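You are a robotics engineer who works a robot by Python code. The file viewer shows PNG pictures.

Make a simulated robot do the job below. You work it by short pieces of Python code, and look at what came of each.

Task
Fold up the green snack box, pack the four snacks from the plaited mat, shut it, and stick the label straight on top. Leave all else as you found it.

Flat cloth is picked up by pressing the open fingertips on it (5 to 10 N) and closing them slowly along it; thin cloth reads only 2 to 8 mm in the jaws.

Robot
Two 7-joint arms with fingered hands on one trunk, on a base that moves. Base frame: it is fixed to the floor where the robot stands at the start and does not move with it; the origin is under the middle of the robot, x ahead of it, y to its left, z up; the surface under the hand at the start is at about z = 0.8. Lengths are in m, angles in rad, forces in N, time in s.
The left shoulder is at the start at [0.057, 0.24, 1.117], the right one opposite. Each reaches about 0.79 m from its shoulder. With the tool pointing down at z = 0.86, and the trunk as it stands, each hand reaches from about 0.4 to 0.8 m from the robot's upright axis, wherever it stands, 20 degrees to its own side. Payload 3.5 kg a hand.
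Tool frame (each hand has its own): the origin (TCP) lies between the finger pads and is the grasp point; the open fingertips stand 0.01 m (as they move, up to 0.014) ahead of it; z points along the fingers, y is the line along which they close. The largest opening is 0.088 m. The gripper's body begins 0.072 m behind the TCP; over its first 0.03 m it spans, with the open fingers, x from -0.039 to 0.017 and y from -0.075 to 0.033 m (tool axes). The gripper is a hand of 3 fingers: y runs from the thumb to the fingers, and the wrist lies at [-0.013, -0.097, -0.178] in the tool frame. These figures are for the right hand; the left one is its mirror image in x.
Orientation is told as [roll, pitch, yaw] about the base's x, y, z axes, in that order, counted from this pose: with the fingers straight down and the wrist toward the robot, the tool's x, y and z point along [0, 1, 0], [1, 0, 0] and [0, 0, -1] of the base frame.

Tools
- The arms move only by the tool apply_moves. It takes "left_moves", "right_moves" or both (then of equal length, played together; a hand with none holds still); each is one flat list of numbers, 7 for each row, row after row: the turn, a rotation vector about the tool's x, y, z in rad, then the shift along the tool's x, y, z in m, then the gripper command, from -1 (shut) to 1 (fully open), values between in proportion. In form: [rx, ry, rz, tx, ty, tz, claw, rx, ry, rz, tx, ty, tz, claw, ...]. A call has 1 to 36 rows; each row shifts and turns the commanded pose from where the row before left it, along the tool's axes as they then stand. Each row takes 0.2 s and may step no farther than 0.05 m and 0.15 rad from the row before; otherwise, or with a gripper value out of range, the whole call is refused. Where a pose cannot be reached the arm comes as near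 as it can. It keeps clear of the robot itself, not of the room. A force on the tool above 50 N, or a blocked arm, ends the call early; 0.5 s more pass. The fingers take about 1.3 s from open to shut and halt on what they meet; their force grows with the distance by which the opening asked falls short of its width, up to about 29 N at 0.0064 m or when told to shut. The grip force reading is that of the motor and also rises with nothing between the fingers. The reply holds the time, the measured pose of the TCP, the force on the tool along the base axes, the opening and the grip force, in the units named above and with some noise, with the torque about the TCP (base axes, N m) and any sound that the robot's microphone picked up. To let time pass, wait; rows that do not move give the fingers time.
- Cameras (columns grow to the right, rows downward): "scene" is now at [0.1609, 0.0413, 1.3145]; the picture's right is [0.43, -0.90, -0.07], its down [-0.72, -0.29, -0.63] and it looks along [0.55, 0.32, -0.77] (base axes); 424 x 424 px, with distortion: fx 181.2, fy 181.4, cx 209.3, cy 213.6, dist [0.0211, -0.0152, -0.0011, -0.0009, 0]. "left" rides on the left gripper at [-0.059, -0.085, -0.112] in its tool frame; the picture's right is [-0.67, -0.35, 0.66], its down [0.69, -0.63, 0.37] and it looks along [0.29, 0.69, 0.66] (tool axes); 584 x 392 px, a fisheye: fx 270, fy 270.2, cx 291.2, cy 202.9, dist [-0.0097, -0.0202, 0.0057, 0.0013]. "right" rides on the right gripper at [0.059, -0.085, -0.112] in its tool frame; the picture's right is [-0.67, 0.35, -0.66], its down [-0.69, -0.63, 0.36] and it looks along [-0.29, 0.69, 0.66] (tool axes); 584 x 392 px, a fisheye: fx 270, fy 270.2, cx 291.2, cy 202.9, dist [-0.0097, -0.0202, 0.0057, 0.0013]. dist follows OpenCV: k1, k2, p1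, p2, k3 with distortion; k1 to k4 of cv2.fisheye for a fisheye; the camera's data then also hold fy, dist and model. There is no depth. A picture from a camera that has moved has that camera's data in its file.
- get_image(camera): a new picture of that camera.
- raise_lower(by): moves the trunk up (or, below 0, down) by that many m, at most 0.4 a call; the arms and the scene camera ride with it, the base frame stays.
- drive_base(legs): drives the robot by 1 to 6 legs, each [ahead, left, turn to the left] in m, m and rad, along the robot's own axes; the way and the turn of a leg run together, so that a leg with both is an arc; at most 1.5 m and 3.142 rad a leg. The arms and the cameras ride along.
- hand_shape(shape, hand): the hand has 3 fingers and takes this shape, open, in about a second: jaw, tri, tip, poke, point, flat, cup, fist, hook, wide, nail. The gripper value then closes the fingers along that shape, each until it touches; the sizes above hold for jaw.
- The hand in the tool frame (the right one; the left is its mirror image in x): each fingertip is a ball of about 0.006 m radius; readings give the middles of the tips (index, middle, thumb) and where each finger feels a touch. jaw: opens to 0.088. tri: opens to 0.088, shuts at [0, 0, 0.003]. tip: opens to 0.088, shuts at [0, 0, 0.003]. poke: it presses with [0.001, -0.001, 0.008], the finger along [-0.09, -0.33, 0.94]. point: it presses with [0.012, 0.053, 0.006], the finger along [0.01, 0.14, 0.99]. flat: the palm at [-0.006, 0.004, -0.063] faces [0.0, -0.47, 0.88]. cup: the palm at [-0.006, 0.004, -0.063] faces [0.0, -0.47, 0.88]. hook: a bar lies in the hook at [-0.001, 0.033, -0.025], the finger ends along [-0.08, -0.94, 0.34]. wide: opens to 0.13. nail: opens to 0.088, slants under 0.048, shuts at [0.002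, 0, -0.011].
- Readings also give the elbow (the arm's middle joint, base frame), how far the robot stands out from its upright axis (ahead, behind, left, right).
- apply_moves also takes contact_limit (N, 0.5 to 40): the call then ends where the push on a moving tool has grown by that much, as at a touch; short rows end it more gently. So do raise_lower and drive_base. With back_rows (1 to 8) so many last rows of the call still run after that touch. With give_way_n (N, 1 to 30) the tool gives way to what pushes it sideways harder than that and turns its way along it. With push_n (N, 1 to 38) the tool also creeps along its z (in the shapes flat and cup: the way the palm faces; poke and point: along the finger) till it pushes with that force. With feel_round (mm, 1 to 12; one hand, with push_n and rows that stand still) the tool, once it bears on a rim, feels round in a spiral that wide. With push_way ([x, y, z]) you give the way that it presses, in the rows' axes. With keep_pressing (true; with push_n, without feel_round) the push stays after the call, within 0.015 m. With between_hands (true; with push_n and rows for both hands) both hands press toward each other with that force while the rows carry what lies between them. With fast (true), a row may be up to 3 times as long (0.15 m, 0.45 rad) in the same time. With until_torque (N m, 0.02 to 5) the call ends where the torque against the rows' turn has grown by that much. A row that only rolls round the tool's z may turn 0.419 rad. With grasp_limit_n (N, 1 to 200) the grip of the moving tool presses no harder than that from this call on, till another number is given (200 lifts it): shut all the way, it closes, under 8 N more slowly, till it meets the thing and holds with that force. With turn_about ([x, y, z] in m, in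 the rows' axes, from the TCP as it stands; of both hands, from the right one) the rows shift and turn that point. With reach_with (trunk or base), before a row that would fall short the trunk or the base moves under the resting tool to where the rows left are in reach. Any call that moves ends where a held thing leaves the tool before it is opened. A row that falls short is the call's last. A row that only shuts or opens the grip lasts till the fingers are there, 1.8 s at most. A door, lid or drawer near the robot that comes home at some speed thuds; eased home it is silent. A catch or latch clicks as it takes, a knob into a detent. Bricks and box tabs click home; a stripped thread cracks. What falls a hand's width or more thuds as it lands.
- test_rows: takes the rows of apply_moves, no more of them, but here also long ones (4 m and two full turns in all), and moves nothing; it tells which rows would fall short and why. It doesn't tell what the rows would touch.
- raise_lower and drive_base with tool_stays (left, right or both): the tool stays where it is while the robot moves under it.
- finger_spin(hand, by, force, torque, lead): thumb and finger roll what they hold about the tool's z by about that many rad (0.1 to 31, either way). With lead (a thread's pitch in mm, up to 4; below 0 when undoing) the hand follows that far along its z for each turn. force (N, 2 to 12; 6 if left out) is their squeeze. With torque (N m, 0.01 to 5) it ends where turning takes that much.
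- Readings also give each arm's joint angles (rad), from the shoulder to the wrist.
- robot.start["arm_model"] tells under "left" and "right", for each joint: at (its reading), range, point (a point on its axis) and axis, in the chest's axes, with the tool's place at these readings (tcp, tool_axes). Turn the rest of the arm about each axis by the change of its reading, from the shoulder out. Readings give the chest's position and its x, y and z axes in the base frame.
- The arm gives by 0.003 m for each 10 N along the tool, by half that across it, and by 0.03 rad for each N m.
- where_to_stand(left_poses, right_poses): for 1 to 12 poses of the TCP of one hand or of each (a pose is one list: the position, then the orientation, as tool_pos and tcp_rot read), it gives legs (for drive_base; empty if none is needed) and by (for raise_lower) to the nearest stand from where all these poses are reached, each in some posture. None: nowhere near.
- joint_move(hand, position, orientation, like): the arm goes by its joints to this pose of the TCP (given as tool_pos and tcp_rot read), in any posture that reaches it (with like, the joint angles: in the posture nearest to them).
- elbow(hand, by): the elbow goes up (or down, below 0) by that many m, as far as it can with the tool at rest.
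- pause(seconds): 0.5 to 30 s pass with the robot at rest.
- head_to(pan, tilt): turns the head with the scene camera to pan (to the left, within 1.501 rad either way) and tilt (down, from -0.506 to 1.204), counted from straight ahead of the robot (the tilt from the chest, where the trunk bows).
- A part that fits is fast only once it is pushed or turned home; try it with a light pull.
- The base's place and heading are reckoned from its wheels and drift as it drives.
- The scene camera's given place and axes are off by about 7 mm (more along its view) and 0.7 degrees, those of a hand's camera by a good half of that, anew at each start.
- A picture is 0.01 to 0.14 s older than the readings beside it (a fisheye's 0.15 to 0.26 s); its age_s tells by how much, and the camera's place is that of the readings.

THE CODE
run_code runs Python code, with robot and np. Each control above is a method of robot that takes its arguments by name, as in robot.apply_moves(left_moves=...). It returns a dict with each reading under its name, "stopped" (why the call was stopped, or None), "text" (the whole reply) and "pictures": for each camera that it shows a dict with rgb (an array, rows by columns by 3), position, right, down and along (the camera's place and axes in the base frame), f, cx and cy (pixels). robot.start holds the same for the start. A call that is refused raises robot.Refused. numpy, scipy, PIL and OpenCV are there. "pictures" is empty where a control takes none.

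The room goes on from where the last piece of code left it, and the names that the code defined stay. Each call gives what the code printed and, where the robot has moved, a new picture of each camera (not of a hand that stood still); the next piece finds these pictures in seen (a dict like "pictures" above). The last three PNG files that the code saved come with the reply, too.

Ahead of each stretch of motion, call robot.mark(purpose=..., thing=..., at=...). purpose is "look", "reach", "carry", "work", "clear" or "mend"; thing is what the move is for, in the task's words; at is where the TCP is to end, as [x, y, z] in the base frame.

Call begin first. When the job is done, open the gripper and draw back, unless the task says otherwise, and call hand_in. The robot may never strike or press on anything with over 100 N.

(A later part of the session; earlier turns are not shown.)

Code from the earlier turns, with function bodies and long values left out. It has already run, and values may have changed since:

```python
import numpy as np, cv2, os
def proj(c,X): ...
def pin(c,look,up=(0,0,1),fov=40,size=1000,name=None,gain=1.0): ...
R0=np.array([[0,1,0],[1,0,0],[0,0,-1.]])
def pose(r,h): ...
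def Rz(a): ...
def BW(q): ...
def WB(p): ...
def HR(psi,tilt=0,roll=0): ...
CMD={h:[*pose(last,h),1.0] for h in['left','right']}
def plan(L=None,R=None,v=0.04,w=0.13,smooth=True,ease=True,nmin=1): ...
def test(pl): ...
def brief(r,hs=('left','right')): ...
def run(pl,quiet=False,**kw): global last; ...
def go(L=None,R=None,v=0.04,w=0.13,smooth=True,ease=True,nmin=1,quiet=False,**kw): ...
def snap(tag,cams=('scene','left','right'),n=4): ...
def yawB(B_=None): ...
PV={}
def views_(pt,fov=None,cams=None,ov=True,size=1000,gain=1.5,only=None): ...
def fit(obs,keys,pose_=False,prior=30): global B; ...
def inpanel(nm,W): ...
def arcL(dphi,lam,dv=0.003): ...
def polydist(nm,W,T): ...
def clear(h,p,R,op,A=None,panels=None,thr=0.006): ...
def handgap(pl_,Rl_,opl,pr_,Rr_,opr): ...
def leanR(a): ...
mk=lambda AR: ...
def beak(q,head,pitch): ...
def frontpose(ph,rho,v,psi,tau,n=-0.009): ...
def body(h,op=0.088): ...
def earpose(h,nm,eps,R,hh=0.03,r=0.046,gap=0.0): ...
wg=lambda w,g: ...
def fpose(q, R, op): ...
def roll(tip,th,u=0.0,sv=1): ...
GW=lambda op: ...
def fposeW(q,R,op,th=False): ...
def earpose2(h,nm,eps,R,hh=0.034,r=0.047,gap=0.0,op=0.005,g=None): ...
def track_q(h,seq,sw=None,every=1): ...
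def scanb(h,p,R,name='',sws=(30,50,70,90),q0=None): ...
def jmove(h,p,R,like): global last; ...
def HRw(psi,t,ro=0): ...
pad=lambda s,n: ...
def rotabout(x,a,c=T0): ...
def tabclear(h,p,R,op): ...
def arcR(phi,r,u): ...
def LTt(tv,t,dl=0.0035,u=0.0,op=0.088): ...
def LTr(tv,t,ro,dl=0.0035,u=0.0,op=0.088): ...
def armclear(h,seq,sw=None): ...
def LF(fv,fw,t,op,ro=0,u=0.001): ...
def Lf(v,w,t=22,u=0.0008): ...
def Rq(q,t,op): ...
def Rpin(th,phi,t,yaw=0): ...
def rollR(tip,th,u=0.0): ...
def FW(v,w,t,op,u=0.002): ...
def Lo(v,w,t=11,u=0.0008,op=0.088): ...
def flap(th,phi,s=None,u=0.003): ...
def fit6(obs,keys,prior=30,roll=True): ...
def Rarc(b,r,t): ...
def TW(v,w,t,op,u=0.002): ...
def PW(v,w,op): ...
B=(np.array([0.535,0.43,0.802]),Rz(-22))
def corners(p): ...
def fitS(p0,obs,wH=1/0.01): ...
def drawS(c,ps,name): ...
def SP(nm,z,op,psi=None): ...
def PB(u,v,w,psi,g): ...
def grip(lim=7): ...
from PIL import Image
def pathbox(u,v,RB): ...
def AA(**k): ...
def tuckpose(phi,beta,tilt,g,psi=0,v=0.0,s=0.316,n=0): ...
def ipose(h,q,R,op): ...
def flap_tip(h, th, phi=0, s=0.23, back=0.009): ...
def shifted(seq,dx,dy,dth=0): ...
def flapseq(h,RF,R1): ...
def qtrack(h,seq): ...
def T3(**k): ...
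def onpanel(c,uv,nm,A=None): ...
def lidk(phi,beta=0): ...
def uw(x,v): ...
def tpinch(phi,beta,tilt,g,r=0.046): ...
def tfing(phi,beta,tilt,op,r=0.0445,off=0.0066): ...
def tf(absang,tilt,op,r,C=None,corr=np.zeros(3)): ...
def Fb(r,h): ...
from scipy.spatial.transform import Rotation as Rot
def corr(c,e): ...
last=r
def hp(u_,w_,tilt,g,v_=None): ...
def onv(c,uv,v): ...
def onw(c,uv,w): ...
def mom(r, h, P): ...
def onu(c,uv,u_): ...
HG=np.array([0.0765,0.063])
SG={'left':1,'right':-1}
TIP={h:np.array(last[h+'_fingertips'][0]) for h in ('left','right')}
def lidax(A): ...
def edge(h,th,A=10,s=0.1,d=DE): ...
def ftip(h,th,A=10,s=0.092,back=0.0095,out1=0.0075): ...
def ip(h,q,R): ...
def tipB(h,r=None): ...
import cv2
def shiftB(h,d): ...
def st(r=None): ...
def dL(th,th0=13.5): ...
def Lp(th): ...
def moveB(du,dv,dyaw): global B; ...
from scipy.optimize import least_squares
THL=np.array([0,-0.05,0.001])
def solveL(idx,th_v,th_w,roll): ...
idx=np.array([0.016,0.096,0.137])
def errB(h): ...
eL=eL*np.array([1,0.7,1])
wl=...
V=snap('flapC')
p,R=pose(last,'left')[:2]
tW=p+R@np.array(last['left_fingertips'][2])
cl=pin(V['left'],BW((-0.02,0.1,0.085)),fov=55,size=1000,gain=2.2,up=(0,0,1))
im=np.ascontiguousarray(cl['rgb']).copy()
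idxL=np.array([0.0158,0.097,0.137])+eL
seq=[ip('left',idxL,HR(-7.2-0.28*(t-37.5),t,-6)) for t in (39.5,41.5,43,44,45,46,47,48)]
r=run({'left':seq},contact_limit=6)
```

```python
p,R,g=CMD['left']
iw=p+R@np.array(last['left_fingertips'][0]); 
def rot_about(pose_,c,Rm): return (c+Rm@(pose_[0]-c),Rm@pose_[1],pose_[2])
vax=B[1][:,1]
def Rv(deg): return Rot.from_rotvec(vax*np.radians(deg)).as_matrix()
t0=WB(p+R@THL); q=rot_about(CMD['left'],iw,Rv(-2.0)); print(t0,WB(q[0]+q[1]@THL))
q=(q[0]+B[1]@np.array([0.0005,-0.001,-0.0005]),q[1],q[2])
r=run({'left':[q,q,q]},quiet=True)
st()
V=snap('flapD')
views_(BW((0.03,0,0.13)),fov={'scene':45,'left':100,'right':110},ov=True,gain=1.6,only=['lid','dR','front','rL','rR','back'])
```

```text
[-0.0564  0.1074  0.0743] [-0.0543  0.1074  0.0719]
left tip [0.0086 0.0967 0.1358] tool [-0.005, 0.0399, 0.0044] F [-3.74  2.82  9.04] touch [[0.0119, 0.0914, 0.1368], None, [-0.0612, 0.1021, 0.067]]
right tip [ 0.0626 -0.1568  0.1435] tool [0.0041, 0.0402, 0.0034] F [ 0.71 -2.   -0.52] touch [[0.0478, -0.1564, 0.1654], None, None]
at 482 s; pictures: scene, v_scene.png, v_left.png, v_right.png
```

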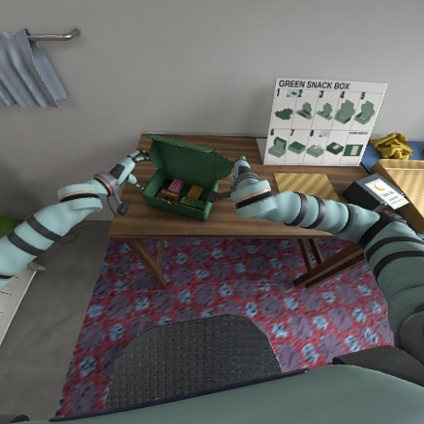

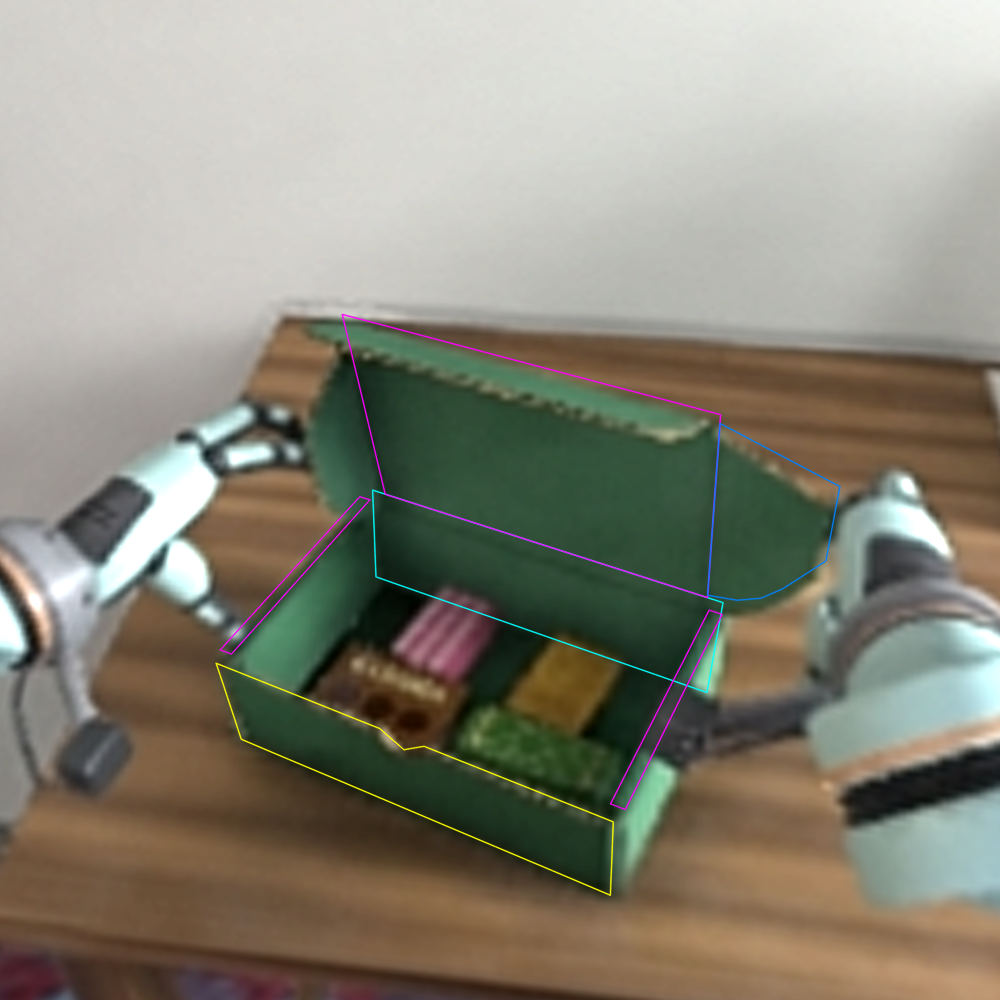

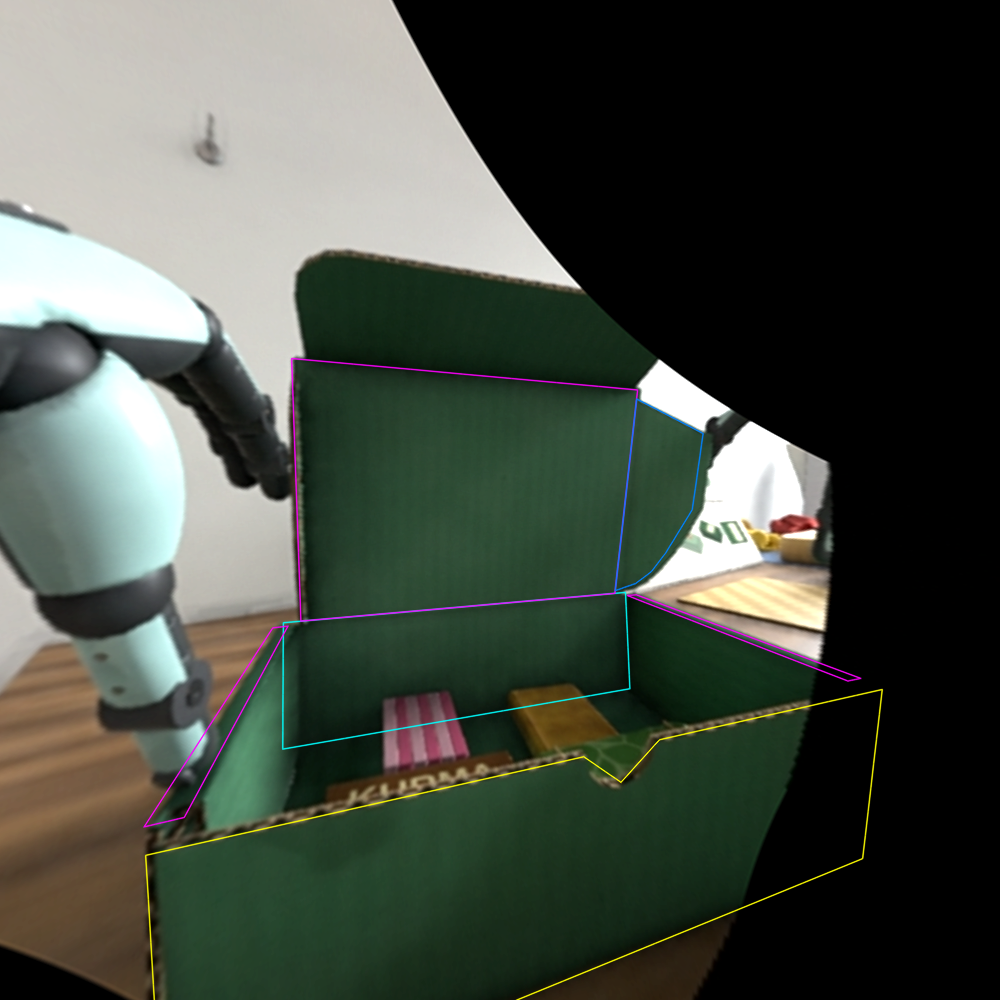

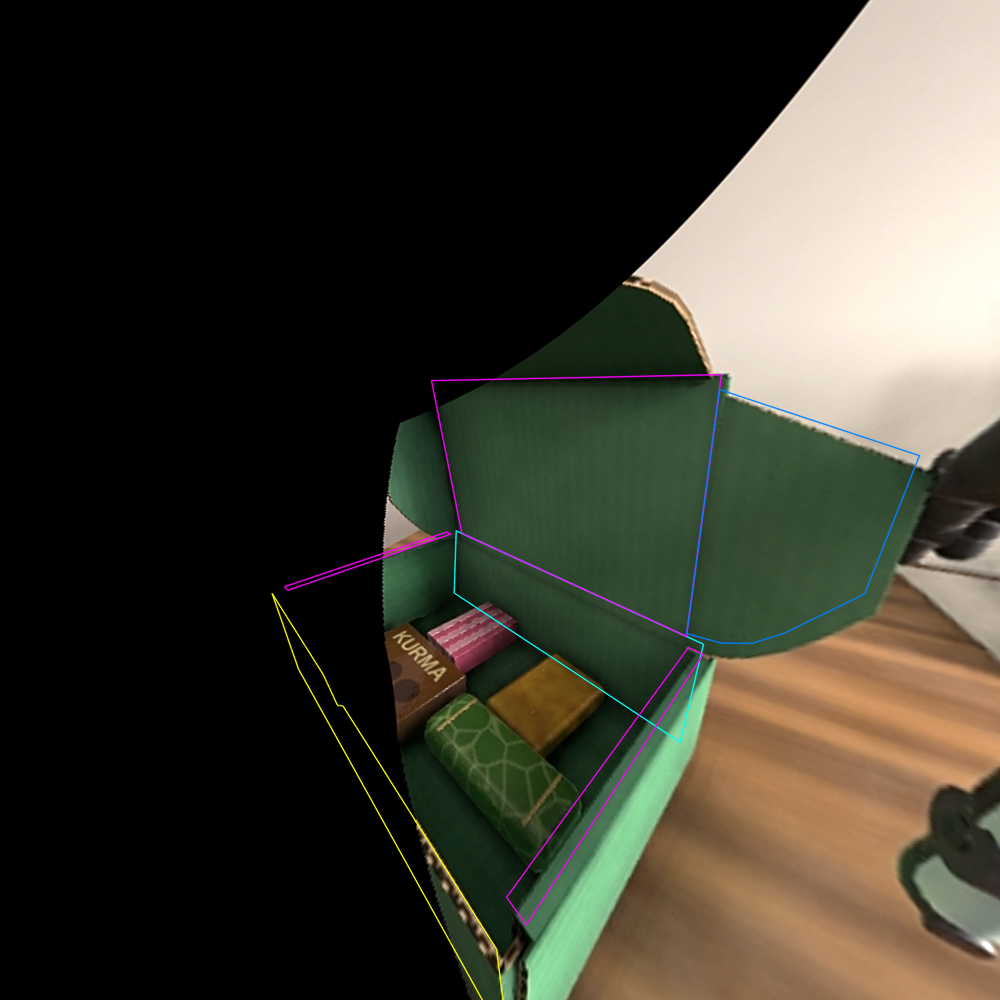

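```python
R0=None if False else R0
RS=CMD['right']; cW=BW((0.0478,-0.1564,0.1654)); wax=np.array([0,0,1.])
def Rp_(th,th0=6):
    k=np.clip((th-th0)/30,0,1)
    d=edge('right',th)-edge('right',th0)+k*np.array([-0.003,0,0.001])+np.array([0,np.interp(th,[6,11,30,60,100],[0,0.003,0.003,0.001,0]),0])
    q=rot_about(RS,cW,Rot.from_rotvec(wax*np.radians(8*k)).as_matrix())
    return (q[0]+B[1]@d,q[1],q[2])
robot.mark(purpose='work',thing='right side flap of the lid of the green snack box',at=list(map(float,Rp_(100)[0])))
seq=[Rp_(t) for t in (8,11,15,21,28,36,44,52,58,62)]
test({'right':seq})
r=run({'right':seq},quiet=True)
st()
V=snap('flapE')
views_(BW((0.03,0,0.13)),fov={'scene':45,'left':100,'right':110},ov=True,gain=1.6,only=['lid','front','rL','rR','back'])
```

```text
every row is in reach
right fingertips at the last pose, as now bent (base frame): [[0.524, 0.311, 0.937], [0.531, 0.297, 0.94], [0.444, 0.323, 0.897]]
left tip [0.0108 0.0956 0.1336] tool [-0.0055, 0.0411, 0.0038] F [-1.72  1.72  2.3 ] touch [[0.014, 0.0911, 0.134], None, [-0.051, 0.0999, 0.0682]]
right tip [ 0.0158 -0.1223  0.1357] tool [0.005, 0.0394, 0.0041] F [-0.06 -1.25  0.2 ] touch [[0.014, -0.1186, 0.1356], None, None]
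at 486 s; pictures: scene, right, left, v_scene.png, v_left.png, v_right.png
```

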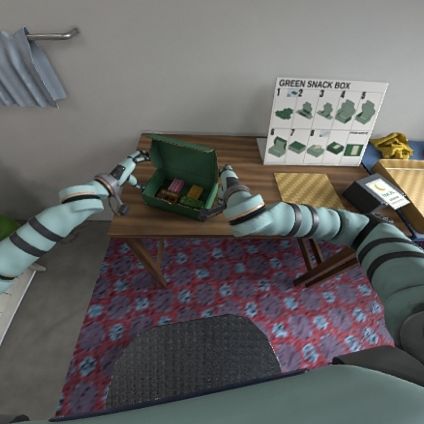

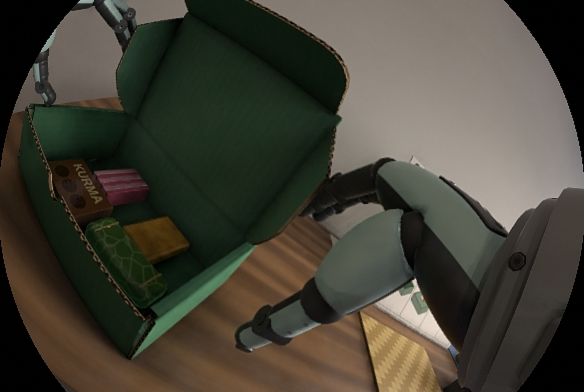

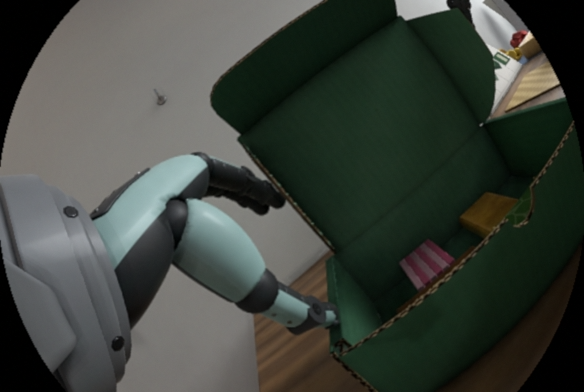

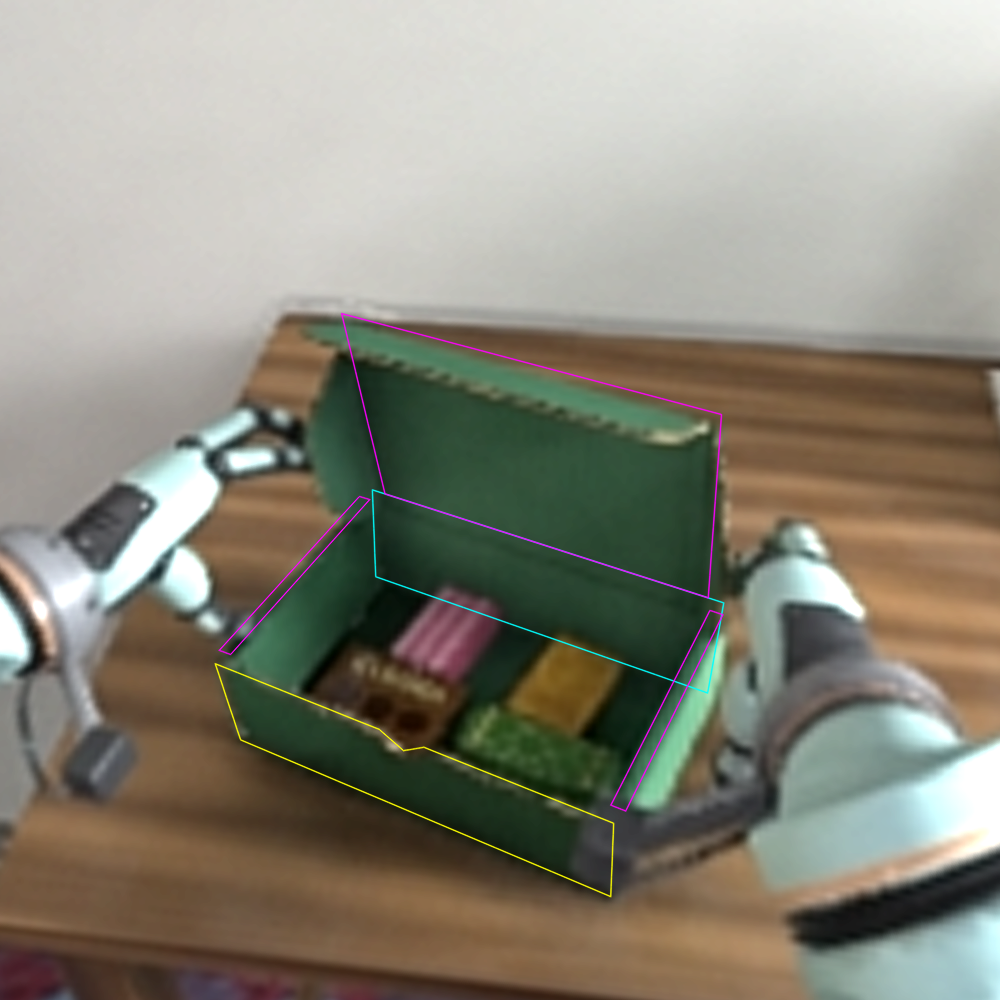

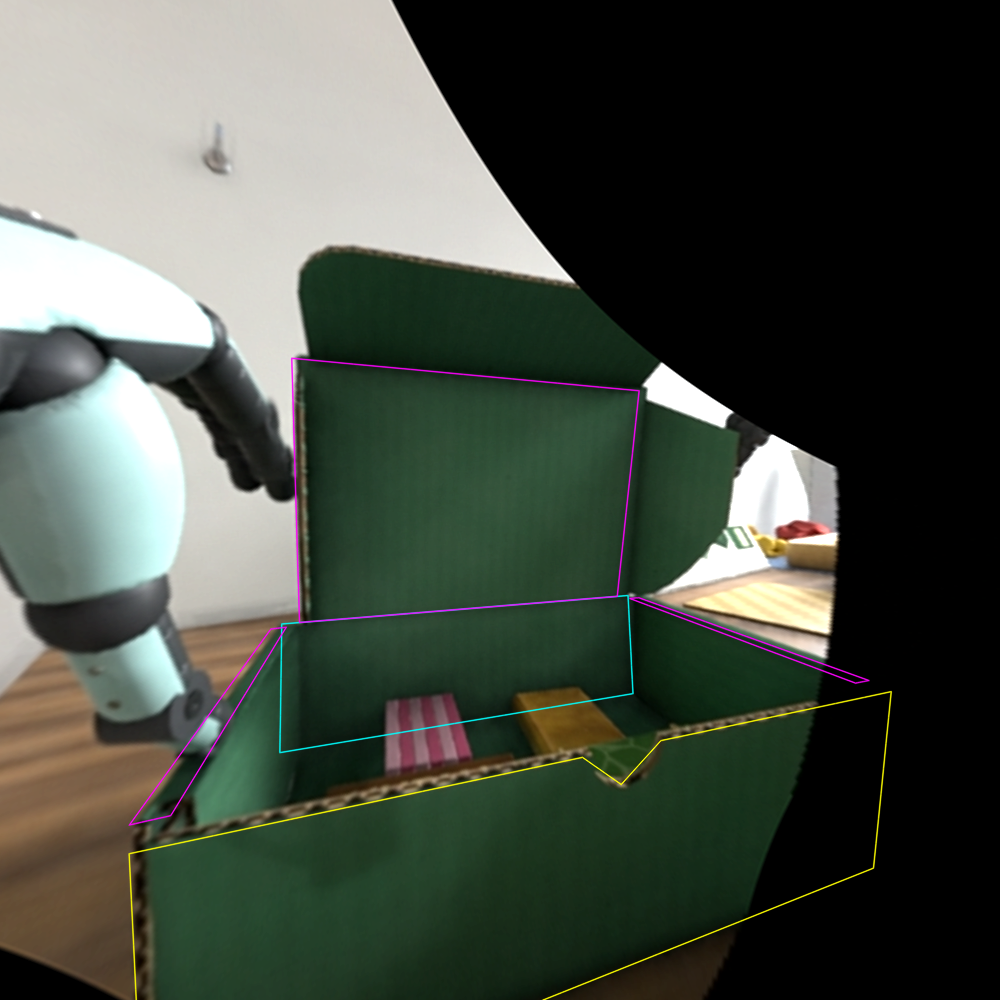

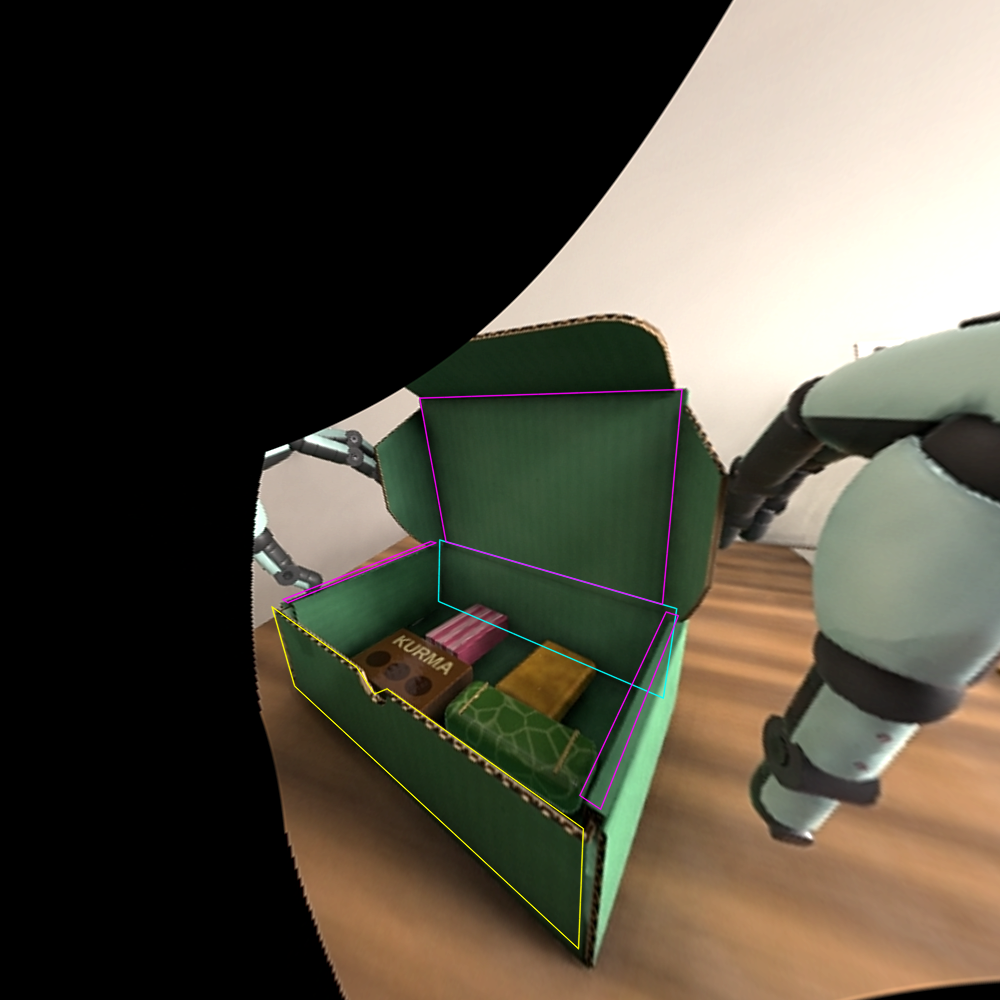

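```python
def ball(h,th,A=10,s=0.083,d=0.049):
    e,n=lidax(A); t=np.radians(th)
    return edge(h,th,A,s,d)+0.0062*(-np.cos(t)*n+np.sin(t)*np.array([0,SG[h],0]))
RS=CMD['right']
print(ball('right',68).round(4),tipB('right'),ball('right',101).round(4))
seq=[(RS[0]+B[1]@(ball('right',t,d=0.049-0.002*(t-68)/33)-ball('right',68)),RS[1],RS[2]) for t in (73,81,89,96,101)]
r=run({'right':seq},quiet=True)
st()
print(handgap(CMD['left'][0],CMD['left'][1],0.088,CMD['right'][0],CMD['right'][1],0.088))
V=snap('flapF')
views_(BW((0.03,0,0.11)),fov={'scene':45,'left':90,'right':90},ov=False,gain=1.8)
```

```text
[ 0.0196 -0.1238  0.1373] [ 0.0158 -0.1223  0.1357] [ 0.0136 -0.0964  0.1362]
left tip [0.0112 0.0968 0.1325] tool [-0.0041, 0.0407, 0.004] F [-0.35  0.72  1.2 ] touch [[0.0127, 0.0919, 0.1327], None, None]
right tip [ 0.0129 -0.0981  0.1358] tool [0.003, 0.041, 0.0035] F [ 0.01 -3.   -0.8 ] touch [[0.017, -0.0927, 0.1336], None, None]
cam-cam 141
at 491 s; pictures: scene, right, v_scene.png, v_left.png, v_right.png
```

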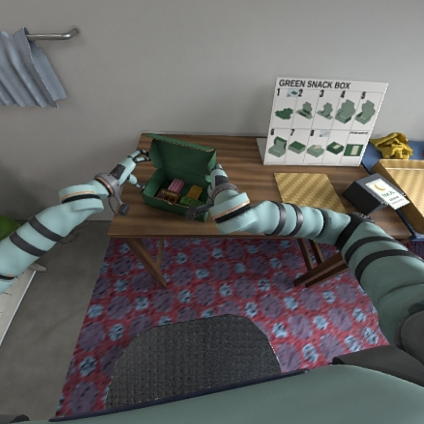

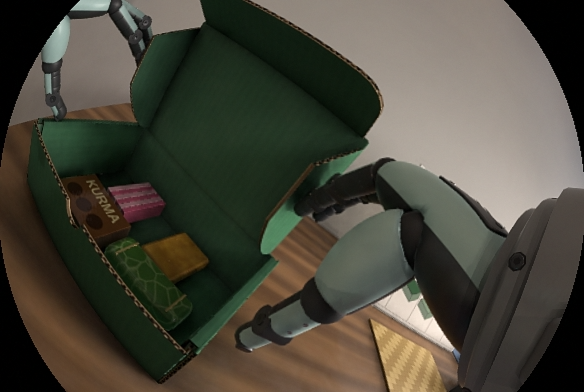

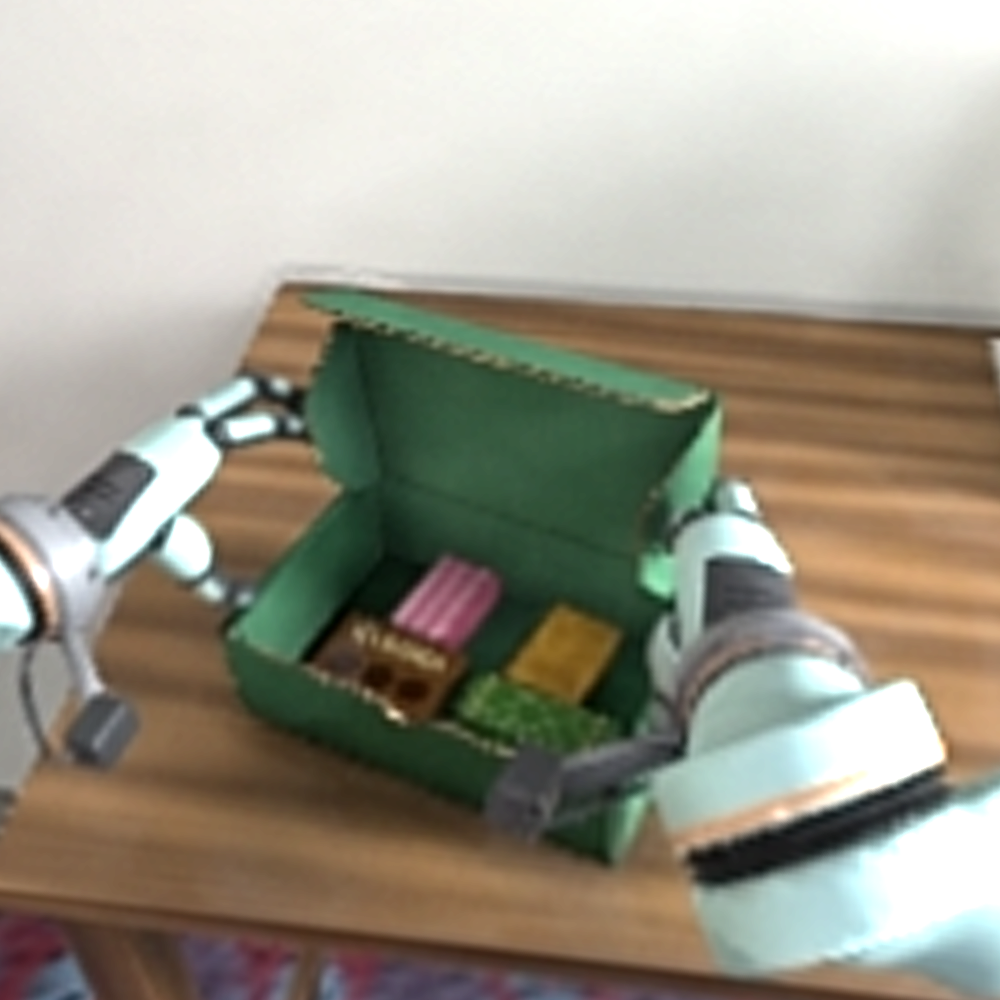

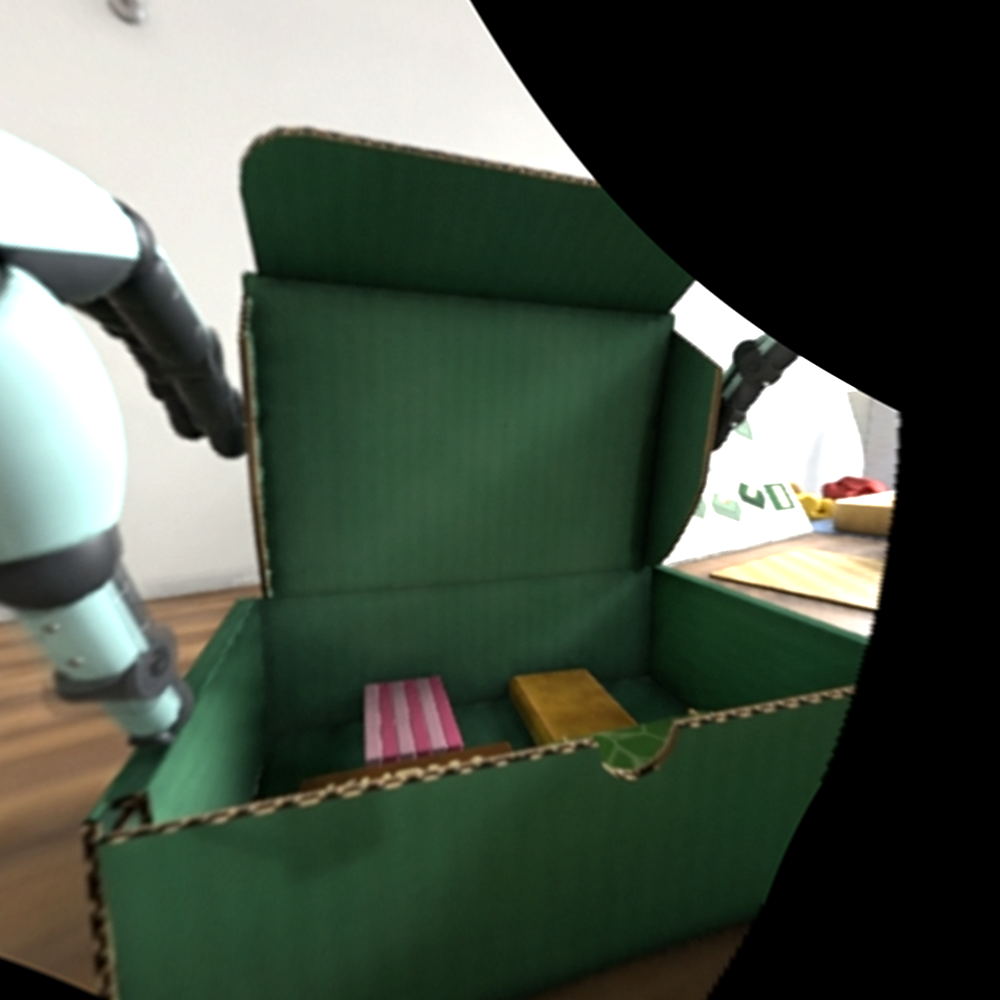

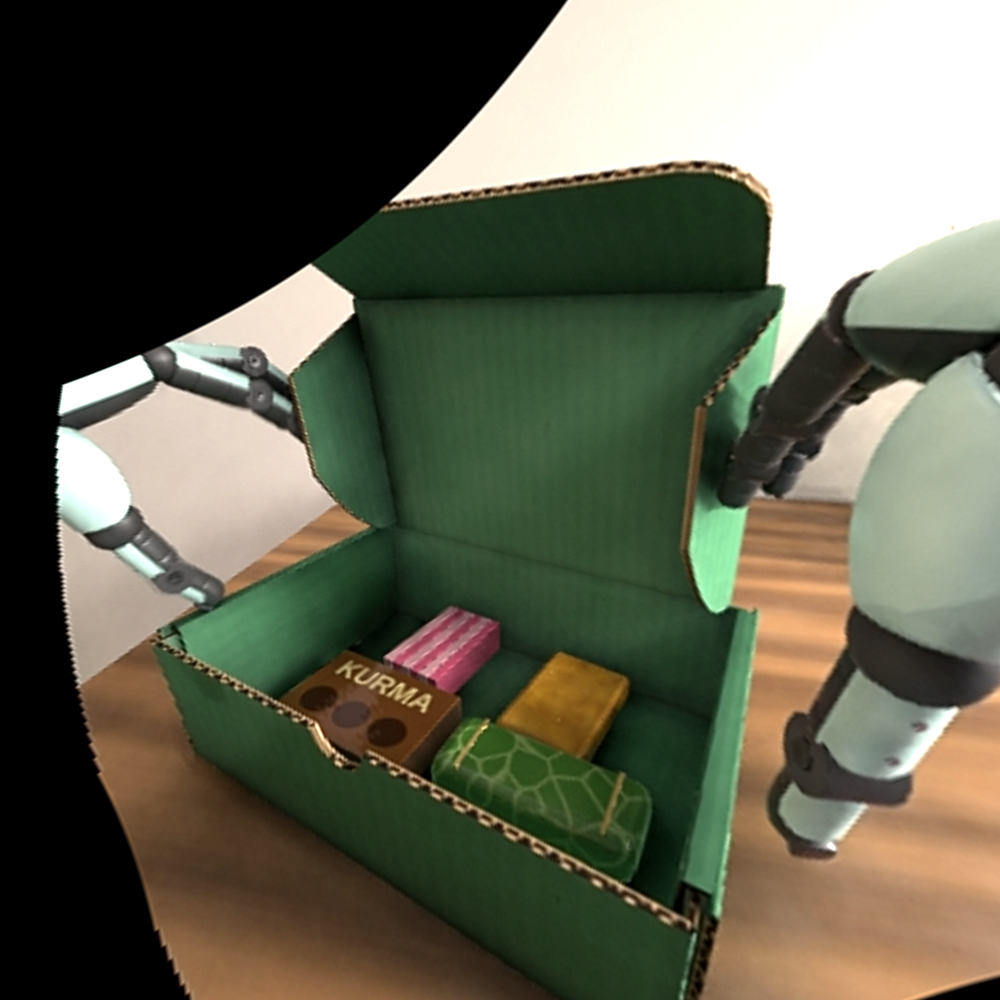

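```python
TIP={'left':np.array([-0.005,0.045,0.003]),'right':np.array([0.005,0.045,0.003])}
print(errB('left').round(4),errB('right').round(4))
for h in ('left','right'):
    p,R,g=CMD[h]; print(h,(WB(p)-WB(np.array(last[h+'_tool_pos']))).round(4), WB(p+R@TIP[h]).round(4))
RL2=HR(-6,26,-9); RR2=HR(18,26,9)
eL=np.array([0.0015,-0.0005,-0.0005]); eR=np.array([-0.002,-0.001,0])
wl=[ip('left',np.array([0.014,0.110,0.137])+eL,HR(-8,38,-7)),ip('left',np.array([0.024,0.130,0.139])+eL,HR(-7,30,-8)),ip('left',np.array([0.046,0.129,0.147])+eL,RL2),ip('left',np.array([0.040,0.116,0.147])+eL,RL2),ip('left',np.array([0.0365,0.1003,0.147])+eL,RL2)]
wr=[ip('right',np.array([0.017,-0.111,0.138])+eR,HR(18,28,9)),ip('right',np.array([0.026,-0.130,0.140])+eR,RR2),ip('right',np.array([0.046,-0.128,0.147])+eR,RR2),ip('right',np.array([0.040,-0.117,0.147])+eR,RR2),ip('right',np.array([0.0365,-0.102,0.147])+eR,RR2)]
def seg(h,wps,ns):
    out=[];a=tuple(CMD[h])
    from scipy.spatial.transform import Slerp
    for b,n in zip(wps,ns):
        sl=Slerp([0,1],Rot.from_matrix([a[1],b[1]]))
        for t in np.linspace(0,1,n+1)[1:]: out.append((a[0]+(b[0]-a[0])*t,sl(t).as_matrix(),a[2]+(b[2]-a[2])*t))
        a=b
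    return out
pl={'left':seg('left',wl,(2,2,2,2,3)),'right':seg('right',wr,(2,2,2,2,3))}
test(pl)
robot.mark(purpose='work',thing='side flaps of the lid of the green snack box',at=list(map(float,wl[-1][0])))
r=run(pl,quiet=True)
st()
V=snap('flapG')
views_(BW((0.03,0,0.11)),fov={'scene':45,'left':90,'right':90},ov=False,gain=1.8)
```

```text
[0.0039 0.0003 0.004 ] [0.0032 0.0031 0.0032]
left [0.0013 0.0014 0.0006] [0.0151 0.0971 0.1365]
right [0.0007 0.0003 0.0004] [ 0.0161 -0.095   0.139 ]
every row is in reach
left fingertips at the last pose, as now bent (base frame): [[0.633, 0.505, 0.946], [0.649, 0.512, 0.949], [0.568, 0.543, 0.909]]
right fingertips at the last pose, as now bent (base frame): [[0.545, 0.324, 0.944], [0.552, 0.308, 0.947], [0.464, 0.336, 0.907]]
left tip [0.0377 0.1024 0.1485] tool [-0.0028, 0.0493, 0.0027] F [-0.05  2.86 -0.7 ] touch [[0.038, 0.0986, 0.1486], None, None]
right tip [ 0.0415 -0.105   0.1474] tool [0.0024, 0.0503, 0.0023] F [ 0.76 -4.08  1.1 ] touch [[0.0449, -0.1002, 0.1476], None, None]
at 496 s; pictures: scene, right, left, v_scene.png, v_left.png, v_right.png
```

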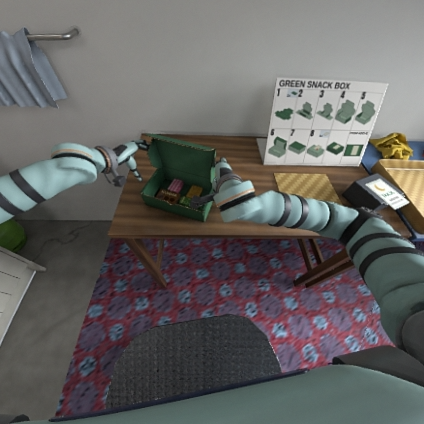

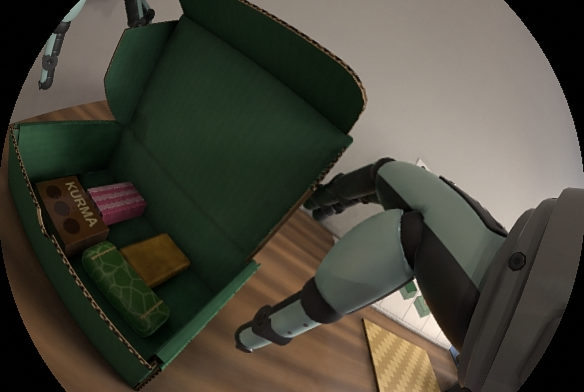

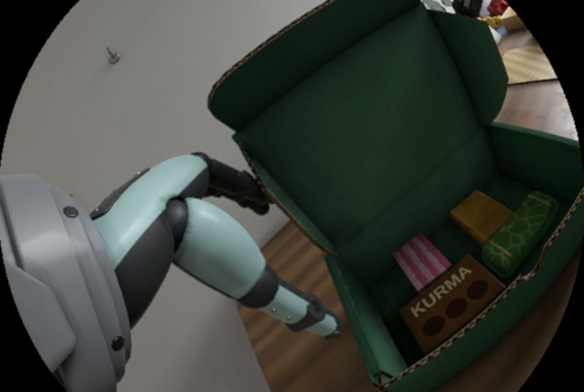

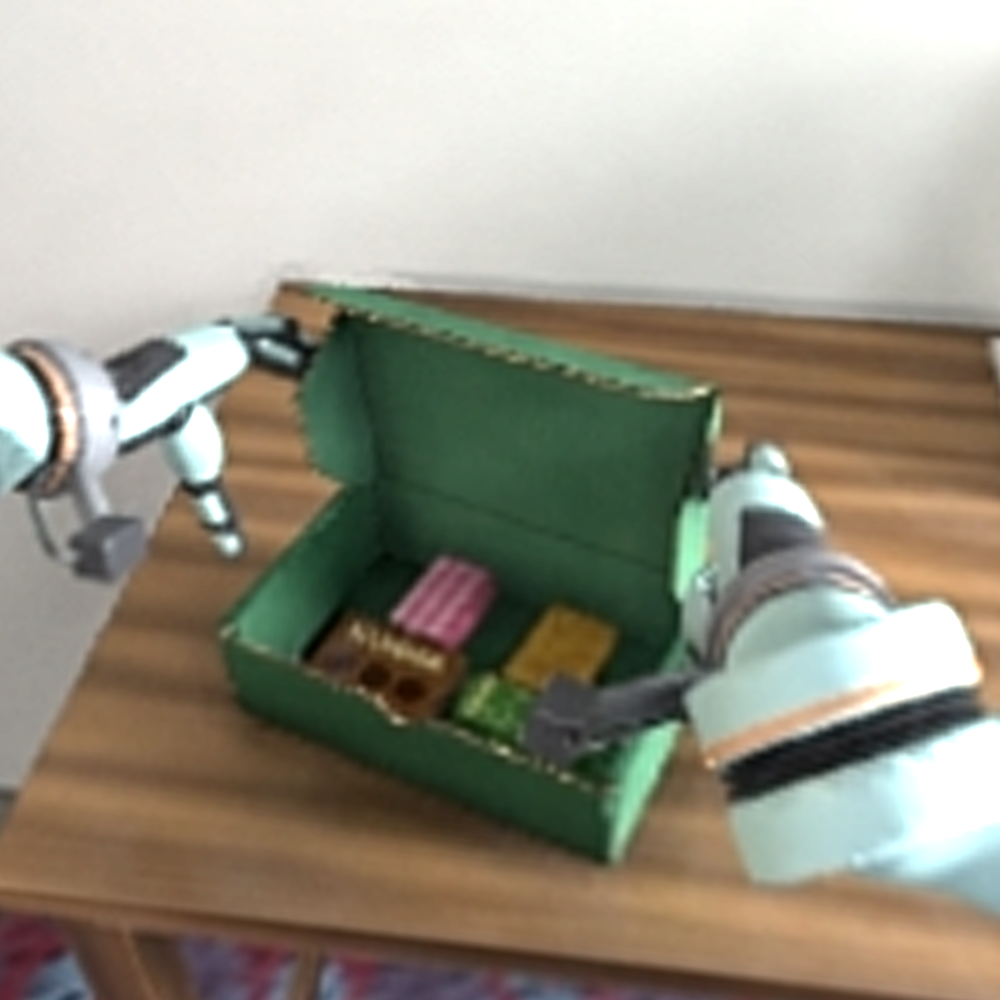

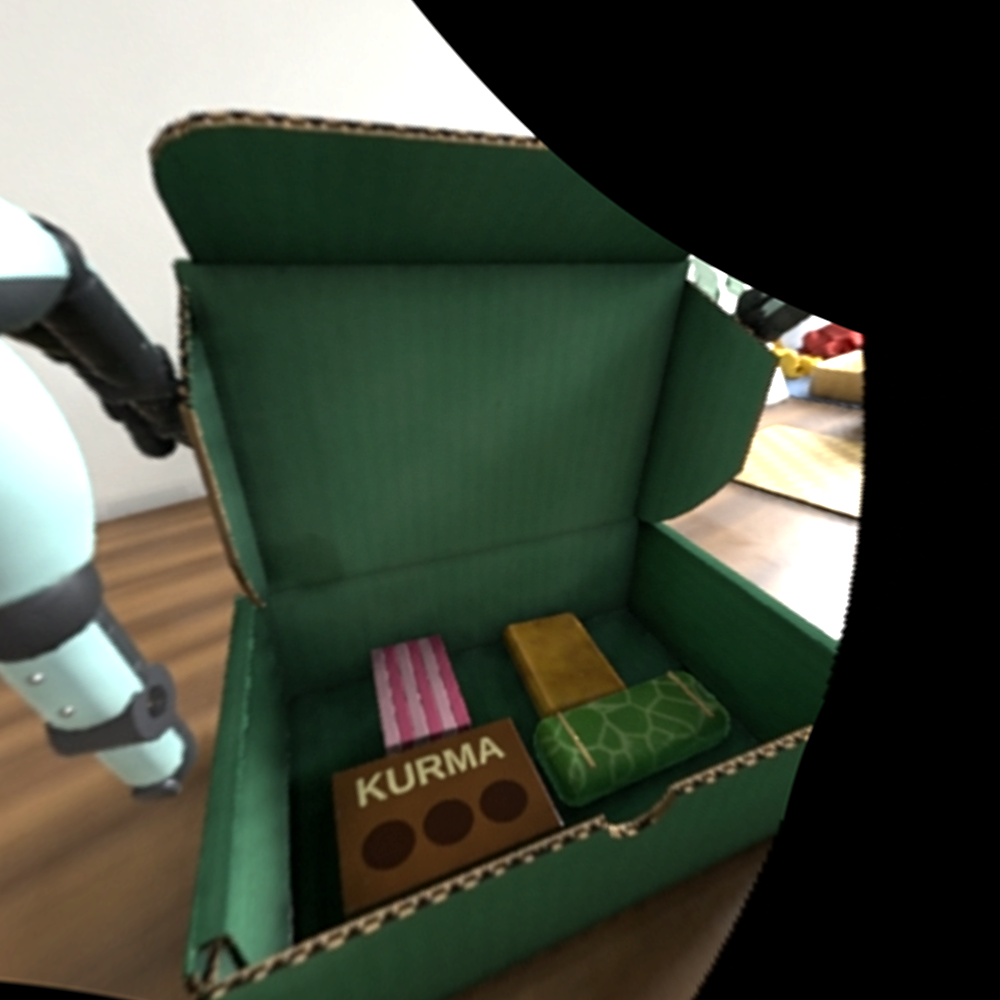

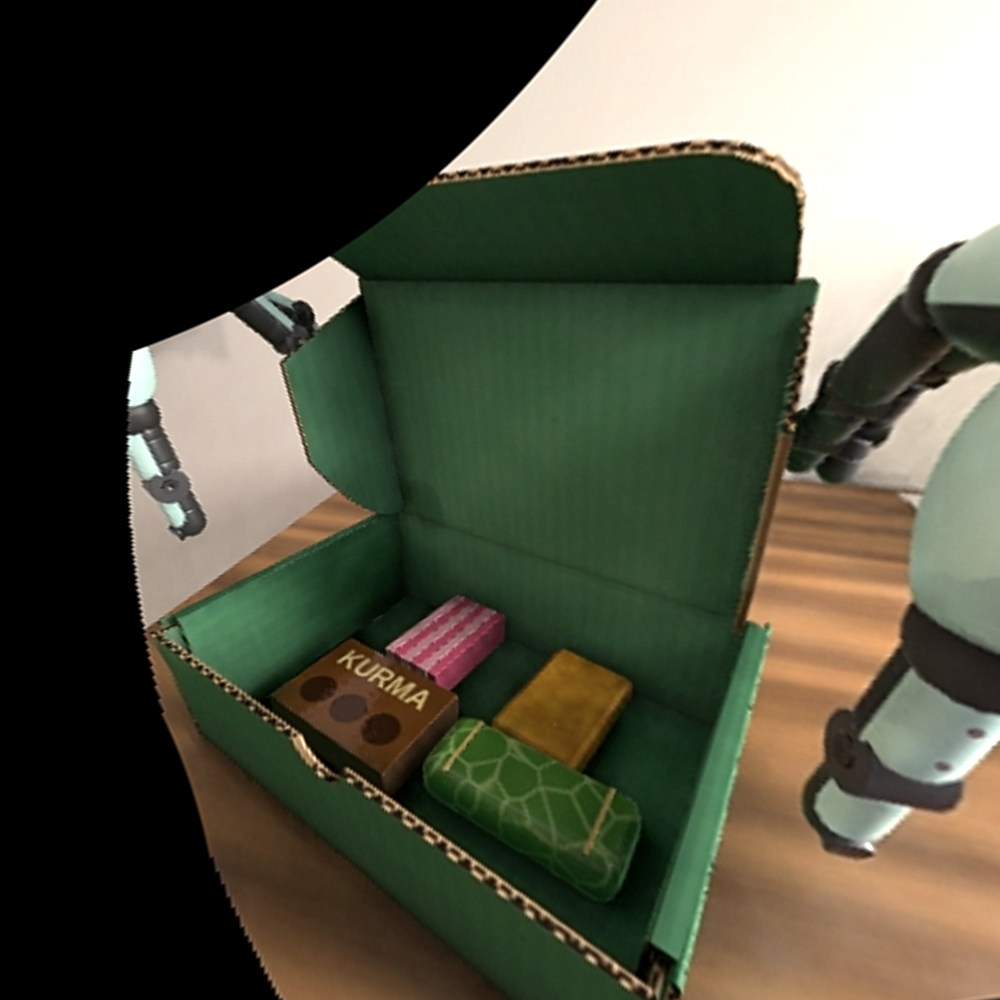

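```python
print(WB(PV['left']['position']).round(4),WB(PV['right']['position']).round(4))
print('L top corner',T3(left=(188,405),right=(285,362)),'low',T3(left=(232,557),right=(310,465)),'TL',T3(left=(176,262),right=(362,281)))
print('R top corner',T3(left=(778,358),right=(788,435)),'low',T3(left=(741,472),right=(760,575)),'TR',T3(left=(689,257),right=(818,280)))
print('rim L rear',T3(left=(236,599),right=(375,514)),'rim R rear inner',T3(left=(640,519),right=(745,622)))
print('L rim inner',onw(PV['left'],(252,602),0.065),onw(PV['left'],(230,935),0.065),'R rim inner',onw(PV['right'],(745,622),0.065),onw(PV['right'],(650,945),0.065))
```

```text
[-0.1408  0.0688  0.1977] [-0.1365 -0.1072  0.1994]
L top corner (array([0.0026, 0.0952, 0.1647]), array([2.701 , 1.5181])) low (array([0.0074, 0.0955, 0.116 ]), array([6.162 , 3.7854])) TL (array([0.0547, 0.0976, 0.197 ]), array([2.4468, 1.4555]))
R top corner (array([ 0.0007, -0.1025,  0.1641]), array([1.3563, 2.1096])) low (array([ 0.0082, -0.1038,  0.1171]), array([5.259 , 7.8158])) TR (array([ 0.0537, -0.0986,  0.1987]), array([2.2915, 3.3319]))
rim L rear (array([0.0559, 0.1069, 0.0683]), array([8.3737, 5.6702])) rim R rear inner (array([ 0.0659, -0.1014,  0.064 ]), array([0.0124, 0.0168]))
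L rim inner [0.0626 0.1024 0.065 ] [-0.0652  0.1019  0.065 ] R rim inner [ 0.0643 -0.1015  0.065 ] [-0.0682 -0.1025  0.065 ]
at 496 s; pictures: none, as the robot has not moved
```

```python
S0={h:tuple(CMD[h]) for h in ('left','right')}
T0={h:tipB(h) for h in ('left','right')}
DV={'left':-0.004,'right':0.005}
def lower(h,dA,dv,dtilt):
    q=T0[h]; x=np.array([q[0]-HG[0],q[2]-HG[1]]); a=np.radians(dA)
    y=np.array([x[0]*np.cos(a)-x[1]*np.sin(a),x[0]*np.sin(a)+x[1]*np.cos(a)])
    d=np.array([y[0]-x[0],dv,y[1]-x[1]])
    ps=rot_about(S0[h],BW(q),Rv(-dtilt))
    return (ps[0]+B[1]@d,ps[1],ps[2])
print(B[1].T@lower('left',0,0,-10)[1][:,2],B[1].T@S0['left'][1][:,2])
robot.mark(purpose='work',thing='lid of the green snack box',at=list(map(float,lower('left',48,DV['left'],-8)[0])))
steps=[(0,0.45),(0.5,0.85),(2,1),(5,1),(8,1),(10,1)]
pl={h:[lower(h,a,DV[h]*k,-a/6) for a,k in steps] for h in ('left','right')}
r=run(pl,quiet=True)
st()
V=snap('low1')
views_(BW((0.02,0,0.10)),fov={'scene':45,'left':90,'right':90},ov=False,gain=1.8)
```

```text
[ 0.2607 -0.1857 -0.9474] [ 0.4213 -0.1857 -0.8877]
left tip [0.0254 0.0926 0.1431] tool [-0.0072, 0.0501, 0.0024] F [-0.06  2.19  0.6 ] touch [[0.0304, 0.0887, 0.1431], None, None]
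right tip [ 0.0152 -0.0969  0.1351] tool [0.0077, 0.0381, 0.0051] F [-0.6  -1.29  0.  ] touch [[0.0203, -0.0917, 0.1334], None, None]
at 498 s; pictures: scene, right, left, v_scene.png, v_left.png, v_right.png
```

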